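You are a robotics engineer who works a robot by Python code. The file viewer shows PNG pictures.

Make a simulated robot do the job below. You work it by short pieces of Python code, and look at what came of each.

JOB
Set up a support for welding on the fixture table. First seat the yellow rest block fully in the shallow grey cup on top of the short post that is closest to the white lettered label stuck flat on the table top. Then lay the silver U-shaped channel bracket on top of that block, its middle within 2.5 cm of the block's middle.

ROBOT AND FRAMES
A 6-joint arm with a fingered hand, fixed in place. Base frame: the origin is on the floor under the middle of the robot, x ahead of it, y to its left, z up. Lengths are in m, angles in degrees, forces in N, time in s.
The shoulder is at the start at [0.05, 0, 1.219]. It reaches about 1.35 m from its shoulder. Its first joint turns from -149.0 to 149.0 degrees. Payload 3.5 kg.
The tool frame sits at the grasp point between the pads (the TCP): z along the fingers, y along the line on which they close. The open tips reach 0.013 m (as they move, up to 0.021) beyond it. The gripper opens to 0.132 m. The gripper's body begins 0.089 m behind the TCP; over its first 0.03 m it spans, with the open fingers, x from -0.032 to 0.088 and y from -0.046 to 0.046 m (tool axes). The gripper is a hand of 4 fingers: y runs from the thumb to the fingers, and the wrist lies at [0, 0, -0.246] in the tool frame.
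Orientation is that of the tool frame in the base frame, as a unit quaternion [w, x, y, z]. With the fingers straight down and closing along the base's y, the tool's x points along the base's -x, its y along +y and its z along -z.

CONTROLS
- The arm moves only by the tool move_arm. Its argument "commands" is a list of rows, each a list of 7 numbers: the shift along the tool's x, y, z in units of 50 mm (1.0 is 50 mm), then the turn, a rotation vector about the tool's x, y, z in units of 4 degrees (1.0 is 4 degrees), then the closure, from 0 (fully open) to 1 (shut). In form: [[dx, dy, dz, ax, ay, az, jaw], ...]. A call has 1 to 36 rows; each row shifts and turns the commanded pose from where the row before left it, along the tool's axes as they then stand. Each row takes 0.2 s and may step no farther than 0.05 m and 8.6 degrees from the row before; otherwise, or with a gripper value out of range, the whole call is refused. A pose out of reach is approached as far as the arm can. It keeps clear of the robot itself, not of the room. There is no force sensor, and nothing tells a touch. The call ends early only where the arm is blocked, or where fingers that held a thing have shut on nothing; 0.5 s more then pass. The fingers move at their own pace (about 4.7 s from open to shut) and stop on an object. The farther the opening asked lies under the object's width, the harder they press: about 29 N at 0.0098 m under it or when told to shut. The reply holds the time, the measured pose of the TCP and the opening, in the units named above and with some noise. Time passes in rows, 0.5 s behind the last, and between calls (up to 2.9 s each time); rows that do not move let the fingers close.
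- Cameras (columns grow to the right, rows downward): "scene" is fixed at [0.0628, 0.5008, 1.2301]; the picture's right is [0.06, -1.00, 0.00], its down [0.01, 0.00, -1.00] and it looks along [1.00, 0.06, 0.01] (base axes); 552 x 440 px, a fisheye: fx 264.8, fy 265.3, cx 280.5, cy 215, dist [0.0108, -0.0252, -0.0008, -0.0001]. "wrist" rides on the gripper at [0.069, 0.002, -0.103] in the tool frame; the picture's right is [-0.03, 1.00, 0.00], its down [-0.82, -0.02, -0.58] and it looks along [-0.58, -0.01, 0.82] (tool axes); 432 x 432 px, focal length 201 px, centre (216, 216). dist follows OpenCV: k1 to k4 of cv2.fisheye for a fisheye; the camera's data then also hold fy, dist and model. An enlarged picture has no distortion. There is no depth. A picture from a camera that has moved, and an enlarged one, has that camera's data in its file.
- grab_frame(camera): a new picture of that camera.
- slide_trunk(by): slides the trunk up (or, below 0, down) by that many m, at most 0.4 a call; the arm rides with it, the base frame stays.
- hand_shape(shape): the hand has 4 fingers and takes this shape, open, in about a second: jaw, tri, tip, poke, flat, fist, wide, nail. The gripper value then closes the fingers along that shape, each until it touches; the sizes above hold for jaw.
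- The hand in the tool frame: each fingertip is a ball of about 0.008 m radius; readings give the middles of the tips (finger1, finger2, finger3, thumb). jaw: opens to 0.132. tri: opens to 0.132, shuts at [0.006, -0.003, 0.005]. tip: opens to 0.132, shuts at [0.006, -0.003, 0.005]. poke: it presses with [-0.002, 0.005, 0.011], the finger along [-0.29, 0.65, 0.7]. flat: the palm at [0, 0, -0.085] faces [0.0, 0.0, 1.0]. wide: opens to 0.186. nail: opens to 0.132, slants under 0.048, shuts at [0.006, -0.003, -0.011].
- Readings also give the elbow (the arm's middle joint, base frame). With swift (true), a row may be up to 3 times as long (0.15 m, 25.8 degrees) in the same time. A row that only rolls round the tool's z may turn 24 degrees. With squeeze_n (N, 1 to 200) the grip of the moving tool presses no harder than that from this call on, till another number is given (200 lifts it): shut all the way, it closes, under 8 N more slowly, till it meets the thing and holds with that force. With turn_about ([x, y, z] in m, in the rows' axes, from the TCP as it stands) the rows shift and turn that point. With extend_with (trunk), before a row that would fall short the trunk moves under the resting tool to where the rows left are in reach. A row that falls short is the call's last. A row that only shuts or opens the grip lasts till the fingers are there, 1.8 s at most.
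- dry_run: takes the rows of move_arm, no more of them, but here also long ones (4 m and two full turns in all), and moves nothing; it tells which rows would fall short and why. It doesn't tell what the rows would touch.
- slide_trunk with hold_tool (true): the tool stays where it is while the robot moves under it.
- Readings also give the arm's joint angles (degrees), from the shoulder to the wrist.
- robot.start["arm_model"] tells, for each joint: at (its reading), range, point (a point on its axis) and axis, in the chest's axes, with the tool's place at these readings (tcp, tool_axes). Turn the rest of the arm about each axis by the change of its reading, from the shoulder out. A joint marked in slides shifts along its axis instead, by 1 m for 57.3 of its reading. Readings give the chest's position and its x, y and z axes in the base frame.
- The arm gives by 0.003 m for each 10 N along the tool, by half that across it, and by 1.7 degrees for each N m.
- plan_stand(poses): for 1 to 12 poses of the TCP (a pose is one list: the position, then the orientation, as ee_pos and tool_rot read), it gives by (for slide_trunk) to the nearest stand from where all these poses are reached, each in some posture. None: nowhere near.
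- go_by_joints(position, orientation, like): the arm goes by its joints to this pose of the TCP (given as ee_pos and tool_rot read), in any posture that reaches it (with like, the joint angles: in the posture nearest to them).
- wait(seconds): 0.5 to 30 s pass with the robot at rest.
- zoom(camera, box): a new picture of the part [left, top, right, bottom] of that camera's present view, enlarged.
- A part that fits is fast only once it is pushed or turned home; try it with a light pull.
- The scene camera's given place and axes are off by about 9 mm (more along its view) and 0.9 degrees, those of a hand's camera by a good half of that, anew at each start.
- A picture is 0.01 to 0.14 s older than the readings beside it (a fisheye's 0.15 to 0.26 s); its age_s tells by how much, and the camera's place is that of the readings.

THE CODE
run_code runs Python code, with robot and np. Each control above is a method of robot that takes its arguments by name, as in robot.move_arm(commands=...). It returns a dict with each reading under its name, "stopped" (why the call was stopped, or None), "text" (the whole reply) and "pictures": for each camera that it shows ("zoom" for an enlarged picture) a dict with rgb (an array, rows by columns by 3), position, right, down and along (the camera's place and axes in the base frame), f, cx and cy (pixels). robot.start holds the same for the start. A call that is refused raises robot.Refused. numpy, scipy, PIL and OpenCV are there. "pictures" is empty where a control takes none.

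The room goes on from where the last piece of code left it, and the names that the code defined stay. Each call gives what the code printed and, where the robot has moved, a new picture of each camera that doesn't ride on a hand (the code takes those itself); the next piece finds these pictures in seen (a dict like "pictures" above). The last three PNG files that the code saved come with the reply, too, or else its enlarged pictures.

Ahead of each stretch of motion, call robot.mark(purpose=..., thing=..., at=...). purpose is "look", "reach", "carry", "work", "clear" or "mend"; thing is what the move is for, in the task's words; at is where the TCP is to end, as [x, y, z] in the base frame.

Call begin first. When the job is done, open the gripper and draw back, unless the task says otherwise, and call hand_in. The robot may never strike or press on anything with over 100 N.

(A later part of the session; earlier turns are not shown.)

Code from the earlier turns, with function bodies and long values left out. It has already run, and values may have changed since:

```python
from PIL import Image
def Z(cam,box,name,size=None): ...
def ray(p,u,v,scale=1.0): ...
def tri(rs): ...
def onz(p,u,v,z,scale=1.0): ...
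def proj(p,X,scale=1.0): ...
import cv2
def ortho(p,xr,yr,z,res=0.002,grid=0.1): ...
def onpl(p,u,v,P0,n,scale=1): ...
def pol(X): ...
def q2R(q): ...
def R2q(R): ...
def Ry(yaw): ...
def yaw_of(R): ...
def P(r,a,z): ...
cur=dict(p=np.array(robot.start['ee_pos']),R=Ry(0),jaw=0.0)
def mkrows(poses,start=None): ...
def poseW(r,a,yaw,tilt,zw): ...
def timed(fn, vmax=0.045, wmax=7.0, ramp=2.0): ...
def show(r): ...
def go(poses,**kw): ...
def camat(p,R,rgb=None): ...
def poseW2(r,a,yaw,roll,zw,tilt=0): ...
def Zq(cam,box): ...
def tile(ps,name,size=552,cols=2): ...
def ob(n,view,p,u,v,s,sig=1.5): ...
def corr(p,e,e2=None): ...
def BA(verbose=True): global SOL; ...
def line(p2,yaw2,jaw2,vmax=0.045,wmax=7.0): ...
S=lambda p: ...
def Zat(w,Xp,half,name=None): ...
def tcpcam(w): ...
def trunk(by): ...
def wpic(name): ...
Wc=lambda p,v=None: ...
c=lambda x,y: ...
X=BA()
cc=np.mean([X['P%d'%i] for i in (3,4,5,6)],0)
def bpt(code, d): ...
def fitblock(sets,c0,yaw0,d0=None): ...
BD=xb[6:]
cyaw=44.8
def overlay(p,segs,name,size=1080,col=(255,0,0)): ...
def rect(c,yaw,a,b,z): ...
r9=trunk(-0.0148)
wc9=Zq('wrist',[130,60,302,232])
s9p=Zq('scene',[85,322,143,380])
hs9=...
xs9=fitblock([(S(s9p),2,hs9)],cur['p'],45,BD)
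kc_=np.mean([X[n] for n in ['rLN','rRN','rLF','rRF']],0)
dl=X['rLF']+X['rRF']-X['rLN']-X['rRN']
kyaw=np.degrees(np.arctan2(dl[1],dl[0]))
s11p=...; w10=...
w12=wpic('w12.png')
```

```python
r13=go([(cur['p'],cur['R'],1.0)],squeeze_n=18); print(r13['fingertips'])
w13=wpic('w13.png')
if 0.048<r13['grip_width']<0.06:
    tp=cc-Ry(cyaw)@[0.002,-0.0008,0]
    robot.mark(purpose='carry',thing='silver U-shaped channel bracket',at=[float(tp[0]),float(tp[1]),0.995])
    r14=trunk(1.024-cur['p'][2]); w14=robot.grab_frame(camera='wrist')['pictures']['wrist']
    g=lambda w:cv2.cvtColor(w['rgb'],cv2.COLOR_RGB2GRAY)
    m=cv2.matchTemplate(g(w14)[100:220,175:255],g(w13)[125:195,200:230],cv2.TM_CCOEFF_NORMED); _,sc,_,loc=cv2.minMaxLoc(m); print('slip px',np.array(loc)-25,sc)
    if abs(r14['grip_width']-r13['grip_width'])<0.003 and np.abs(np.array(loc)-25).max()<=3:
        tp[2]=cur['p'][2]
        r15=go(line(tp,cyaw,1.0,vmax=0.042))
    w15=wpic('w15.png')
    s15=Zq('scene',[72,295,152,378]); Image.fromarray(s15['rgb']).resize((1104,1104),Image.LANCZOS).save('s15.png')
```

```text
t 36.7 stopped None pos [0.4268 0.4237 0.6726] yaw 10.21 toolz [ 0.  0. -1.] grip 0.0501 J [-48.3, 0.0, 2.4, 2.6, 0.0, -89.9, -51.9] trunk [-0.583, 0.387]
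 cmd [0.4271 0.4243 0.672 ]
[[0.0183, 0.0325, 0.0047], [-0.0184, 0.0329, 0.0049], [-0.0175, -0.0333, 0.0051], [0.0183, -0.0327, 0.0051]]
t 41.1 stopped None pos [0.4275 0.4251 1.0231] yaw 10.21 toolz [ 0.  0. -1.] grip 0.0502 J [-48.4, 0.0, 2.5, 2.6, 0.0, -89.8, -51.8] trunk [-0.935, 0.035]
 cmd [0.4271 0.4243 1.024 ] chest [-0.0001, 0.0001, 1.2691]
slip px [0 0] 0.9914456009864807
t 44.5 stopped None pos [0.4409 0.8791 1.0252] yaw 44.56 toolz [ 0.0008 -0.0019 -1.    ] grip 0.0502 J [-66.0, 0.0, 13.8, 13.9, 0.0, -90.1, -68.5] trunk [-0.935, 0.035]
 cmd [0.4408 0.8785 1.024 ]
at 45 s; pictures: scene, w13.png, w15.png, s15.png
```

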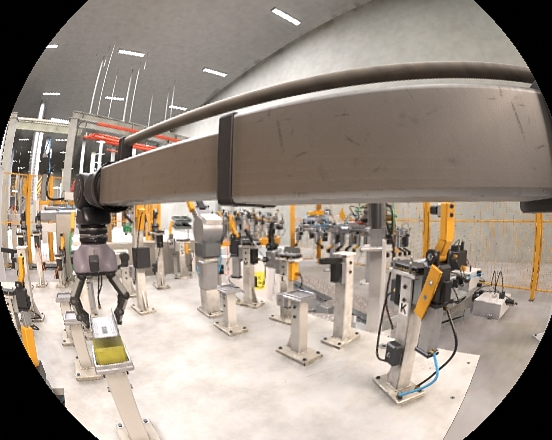

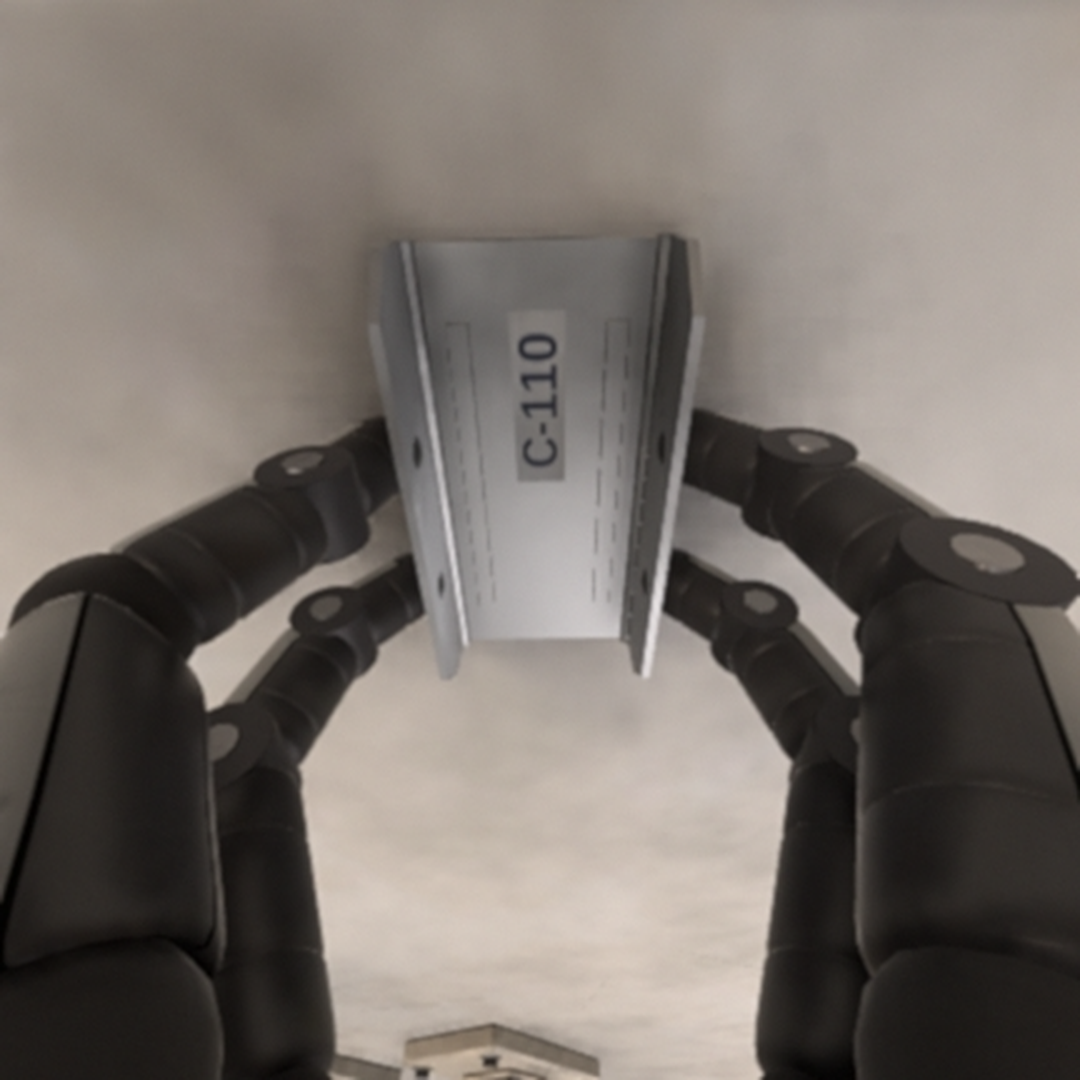

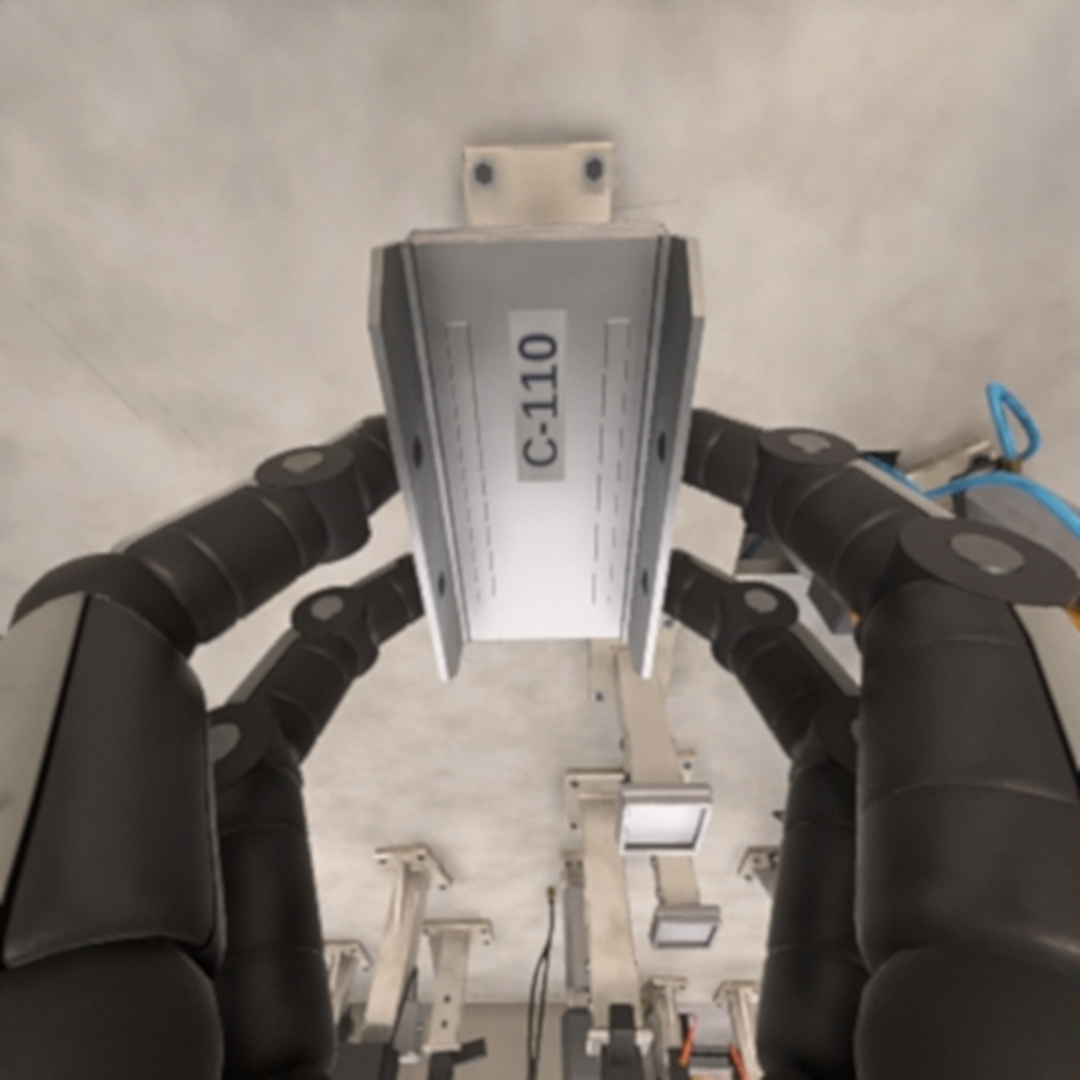

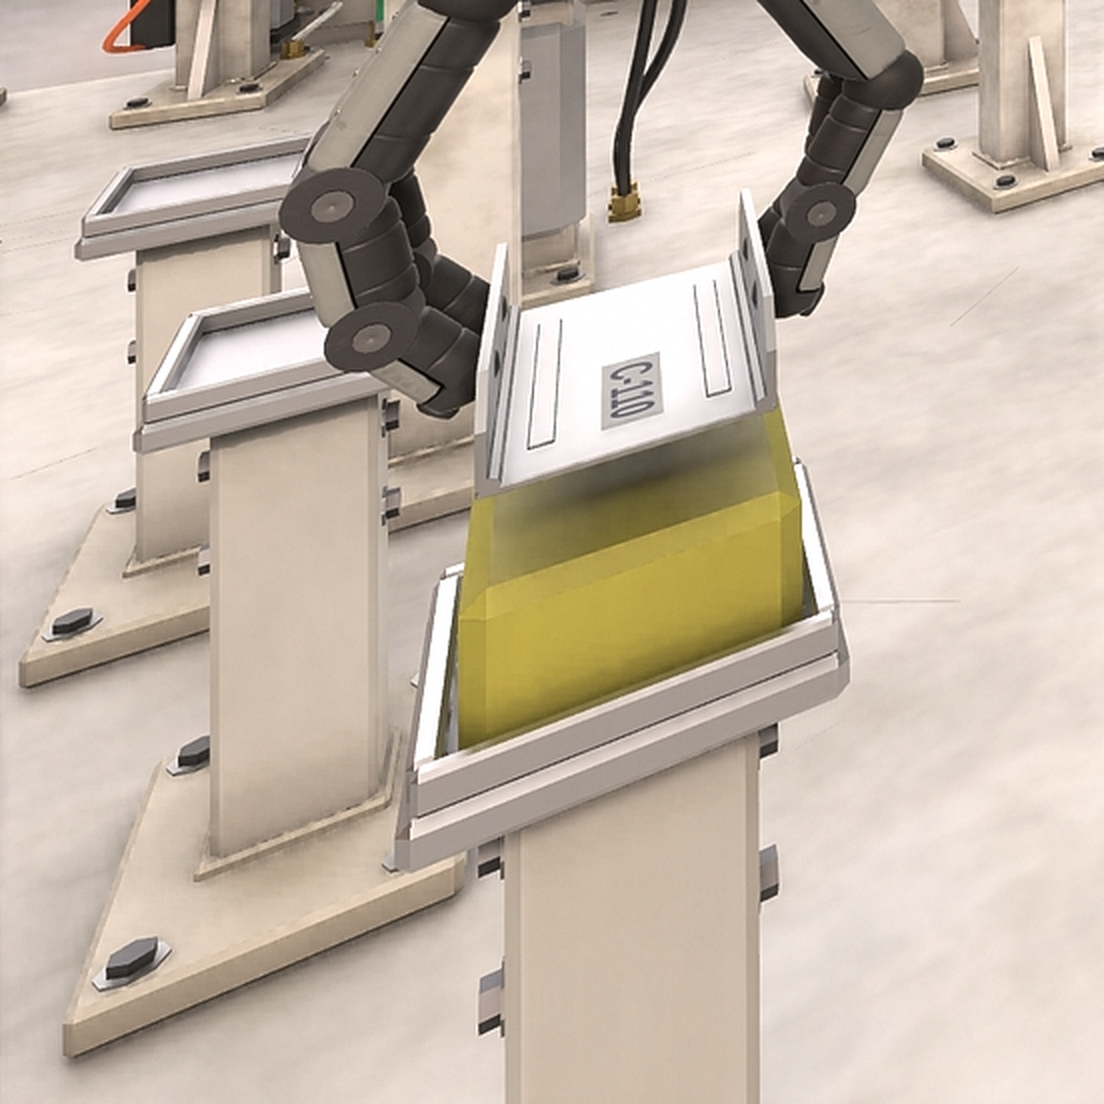

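```python
r16=trunk(0.9948-cur['p'][2]); print(r16['fingertips'])
w16=wpic('w16.png')
s16=Zq('scene',[80,312,146,378]); Image.fromarray(s16['rgb']).resize((1104,1104),Image.LANCZOS).save('s16.png')
```

```text
t 45.4 stopped None pos [0.4407 0.8788 0.995 ] yaw 44.56 toolz [ 0.  0. -1.] grip 0.0503 J [-66.0, 0.0, 13.8, 13.9, 0.0, -90.0, -68.5] trunk [-0.906, 0.064]
 cmd [0.4408 0.8785 0.9948] chest [-0.0007, -0.0011, 1.2411]
[[0.0183, 0.0325, 0.0047], [-0.0184, 0.0329, 0.0049], [-0.0175, -0.0333, 0.0051], [0.0183, -0.0327, 0.0051]]
at 45 s; pictures: scene, w16.png, s16.png
```

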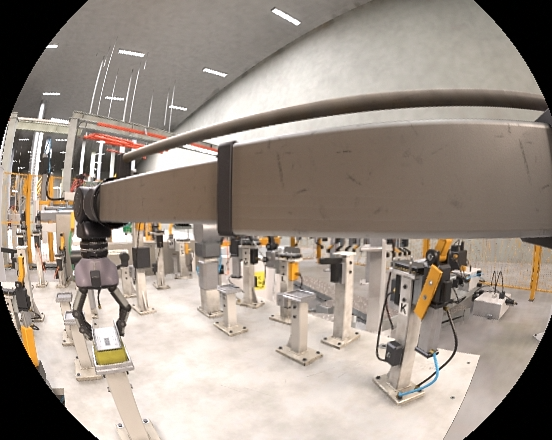

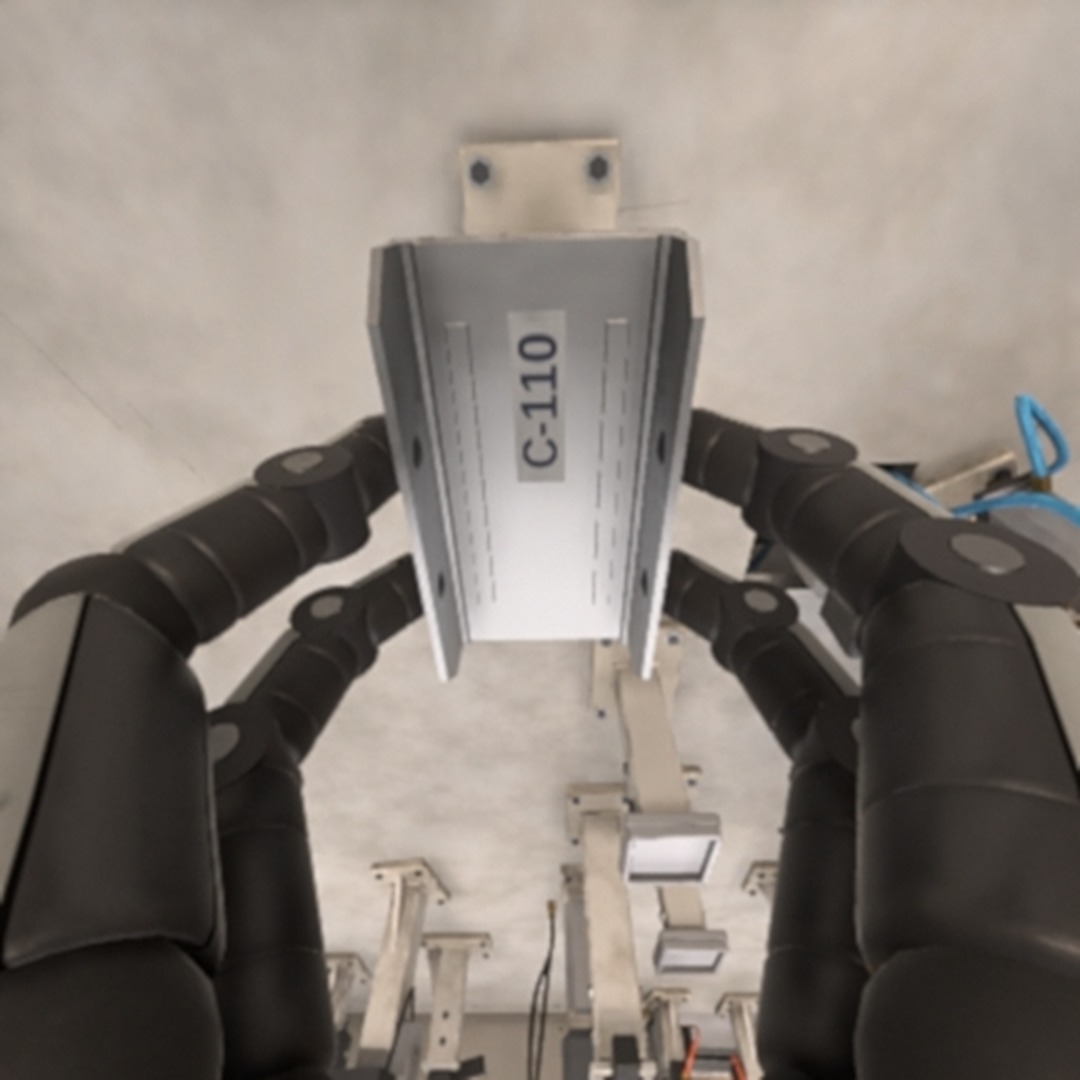

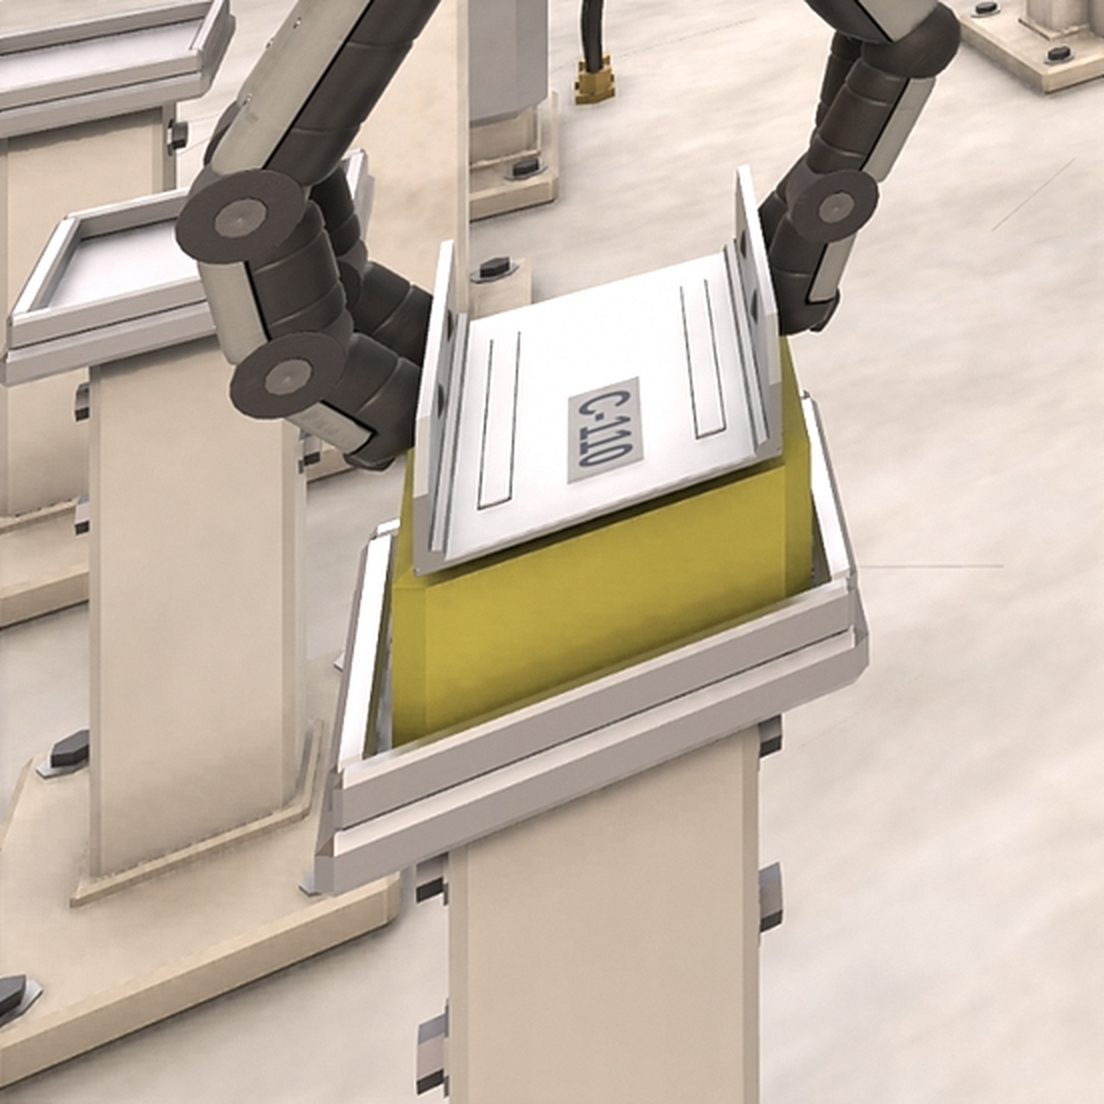

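```python
rr,aa=pol(cur['p']); endp=P(rr-0.16,aa,1.052)
robot.mark(purpose='clear',thing='silver U-shaped channel bracket',at=[float(x) for x in endp])
r=go([(cur['p'],cur['R'],0.3)])
if r['grip_width']>0.075:
    r=trunk(1.052-cur['p'][2])
    wk17=Zq('wrist',[140,70,292,222]); Image.fromarray(wk17['rgb']).resize((864,864),Image.LANCZOS).save('wk17.png')
    r=go(line(endp,cyaw,0.0,vmax=0.035))
w18=robot.grab_frame(camera='wrist')['pictures']['wrist']
wk18=Zat(w18,np.r_[cc[:2],0.975],75,'wk18.png')
s18=Zq('scene',[80,312,146,378]); Image.fromarray(s18['rgb']).resize((1104,1104),Image.LANCZOS).save('s18.png')
```

```text
t 47.5 stopped None pos [0.4413 0.8802 0.9944] yaw 44.56 toolz [ 0.  0. -1.] grip 0.0894 J [-66.0, 0.0, 13.8, 13.9, 0.0, -90.1, -68.5] trunk [-0.906, 0.064]
 cmd [0.4408 0.8785 0.9948]
t 48.8 stopped None pos [0.4421 0.8803 1.0517] yaw 44.56 toolz [ 0.0008 -0.0019 -1.    ] grip 0.0894 J [-66.0, 0.0, 13.8, 13.9, 0.0, -90.1, -68.5] trunk [-0.963, 0.007]
 cmd [0.4408 0.8785 1.052 ] chest [0.0006, -0.0001, 1.2972]
t 50.6 stopped None pos [0.3766 0.7329 1.0519] yaw 44.56 toolz [ 0.  0. -1.] grip 0.1314 J [-66.0, 0.0, 9.2, 9.3, 0.0, -90.0, -68.4] trunk [-0.963, 0.007]
 cmd [0.3758 0.7317 1.052 ]
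at 51 s; pictures: scene, wk17.png, wk18.png, s18.png
```

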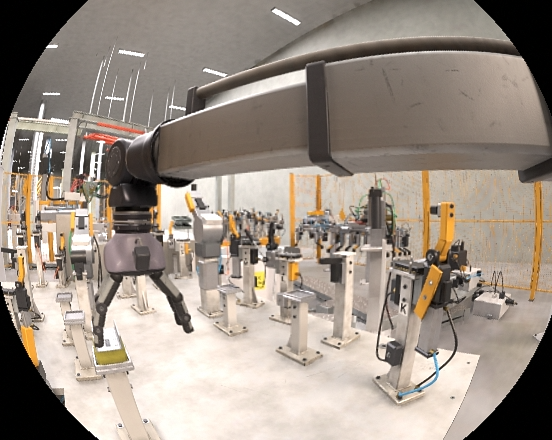

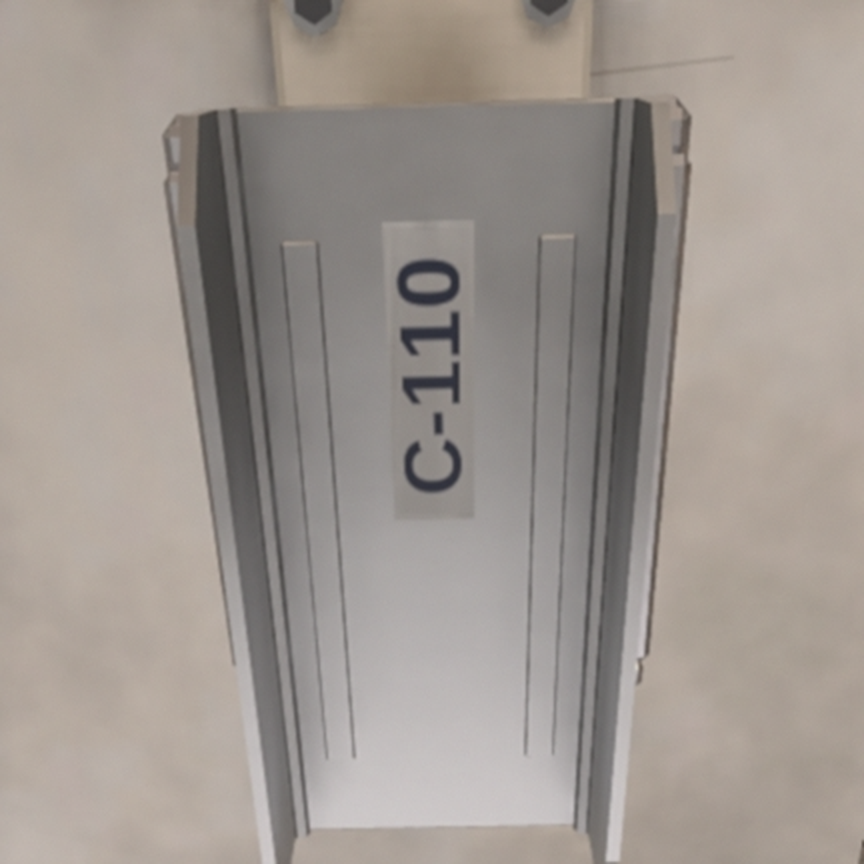

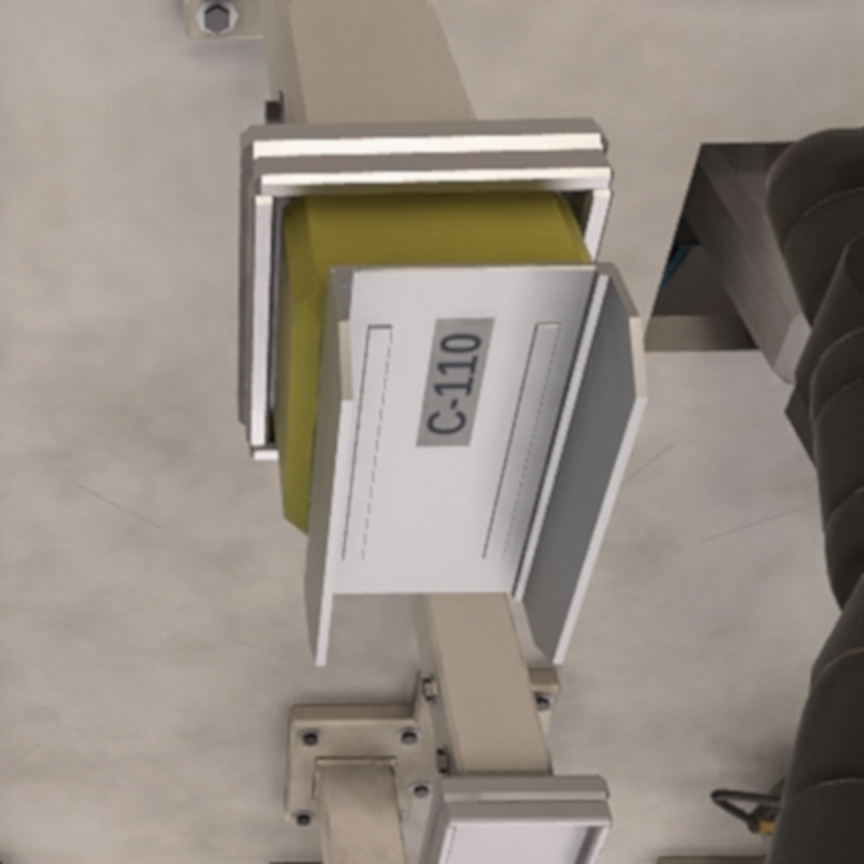

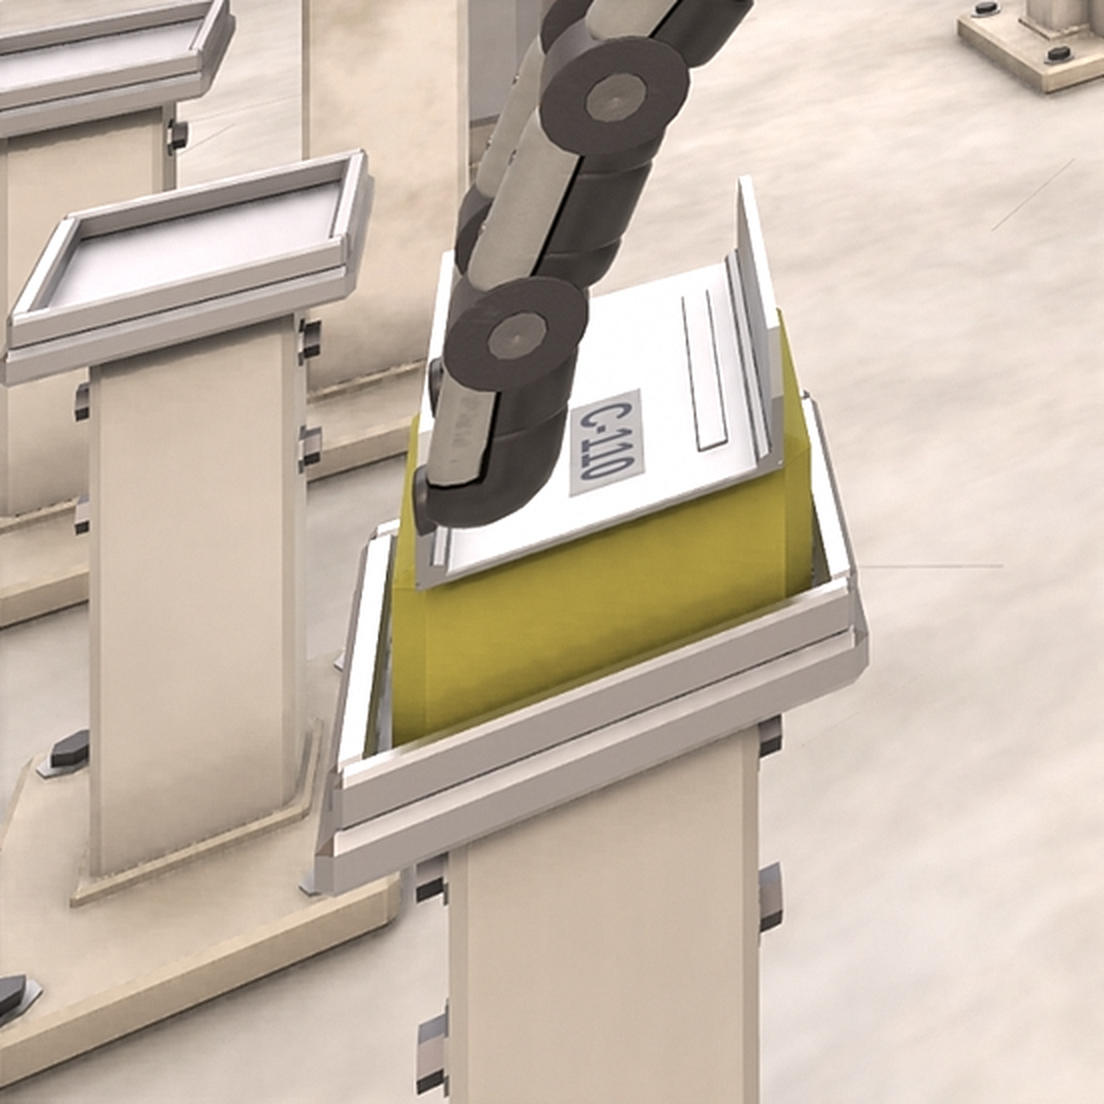

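```python
pts=[tri([ray(Wc(wk17),*a,2),ray(Wc(wk18),*b,2)]) for a,b in [((300,243),(380,326)),((558,237),(547,324)),((341,758),(352,559)),((540,755),(492,557))]]
for p in pts: print(p)
km=np.mean([p[0] for p in pts],0)
xb10=fitblock([(Wc(w10),2.5,[(('z',-1,-1,1),(422,325)),(('z',-1,1,1),(649,321)),(('z',1,1,1),(627,555)),(('z',1,-1,1),(456,558)),(('y',-1,-1,1),(407,317)),(('y',-1,1,1),(665,312))]),(S(s11p),2,hs9)],np.r_[cc[:2],0.956],45,BD)
print('bracket',km,'block',xb10[:3],'offset mm',1000*np.linalg.norm((km-xb10[:3])[:2]),'block-cup mm',1000*np.linalg.norm((cc-xb10[:3])[:2]),'block bottom',xb10[2]-BD[2])
tips=np.array(r['ee_pos'])+np.array(r['fingertips'])@q2R(r['tool_rot']).T; print('tips to bracket middle',np.linalg.norm(tips-km,axis=1))
```

```text
(array([0.4247, 0.8388, 0.9768]), [8.63086220151205e-05, 8.630862201523707e-05])
(array([0.4009, 0.8632, 0.9767]), [0.0002063491465397014, 0.0002063491465395683])
(array([0.4819, 0.8947, 0.9768]), [3.495898127509407e-05, 3.4958981275189664e-05])
(array([0.4582, 0.9195, 0.9763]), [0.00016254732144749728, 0.00016254732144731256])
rms 1.743485290359849 [ 0.4399  0.8758  0.9559 44.7725  0.3009 -0.2307]
bracket [0.4414 0.8791 0.9767] block [0.4399 0.8758 0.9559] offset mm 3.62779681854757 block-cup mm 0.7182259609314527 block bottom 0.9351066501481405
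tips to bracket middle [0.1812 0.1499 0.1987 0.2241]
at 51 s; pictures: none, as the robot has not moved
```

Request:
hand_in()

```text
Handed in.
```

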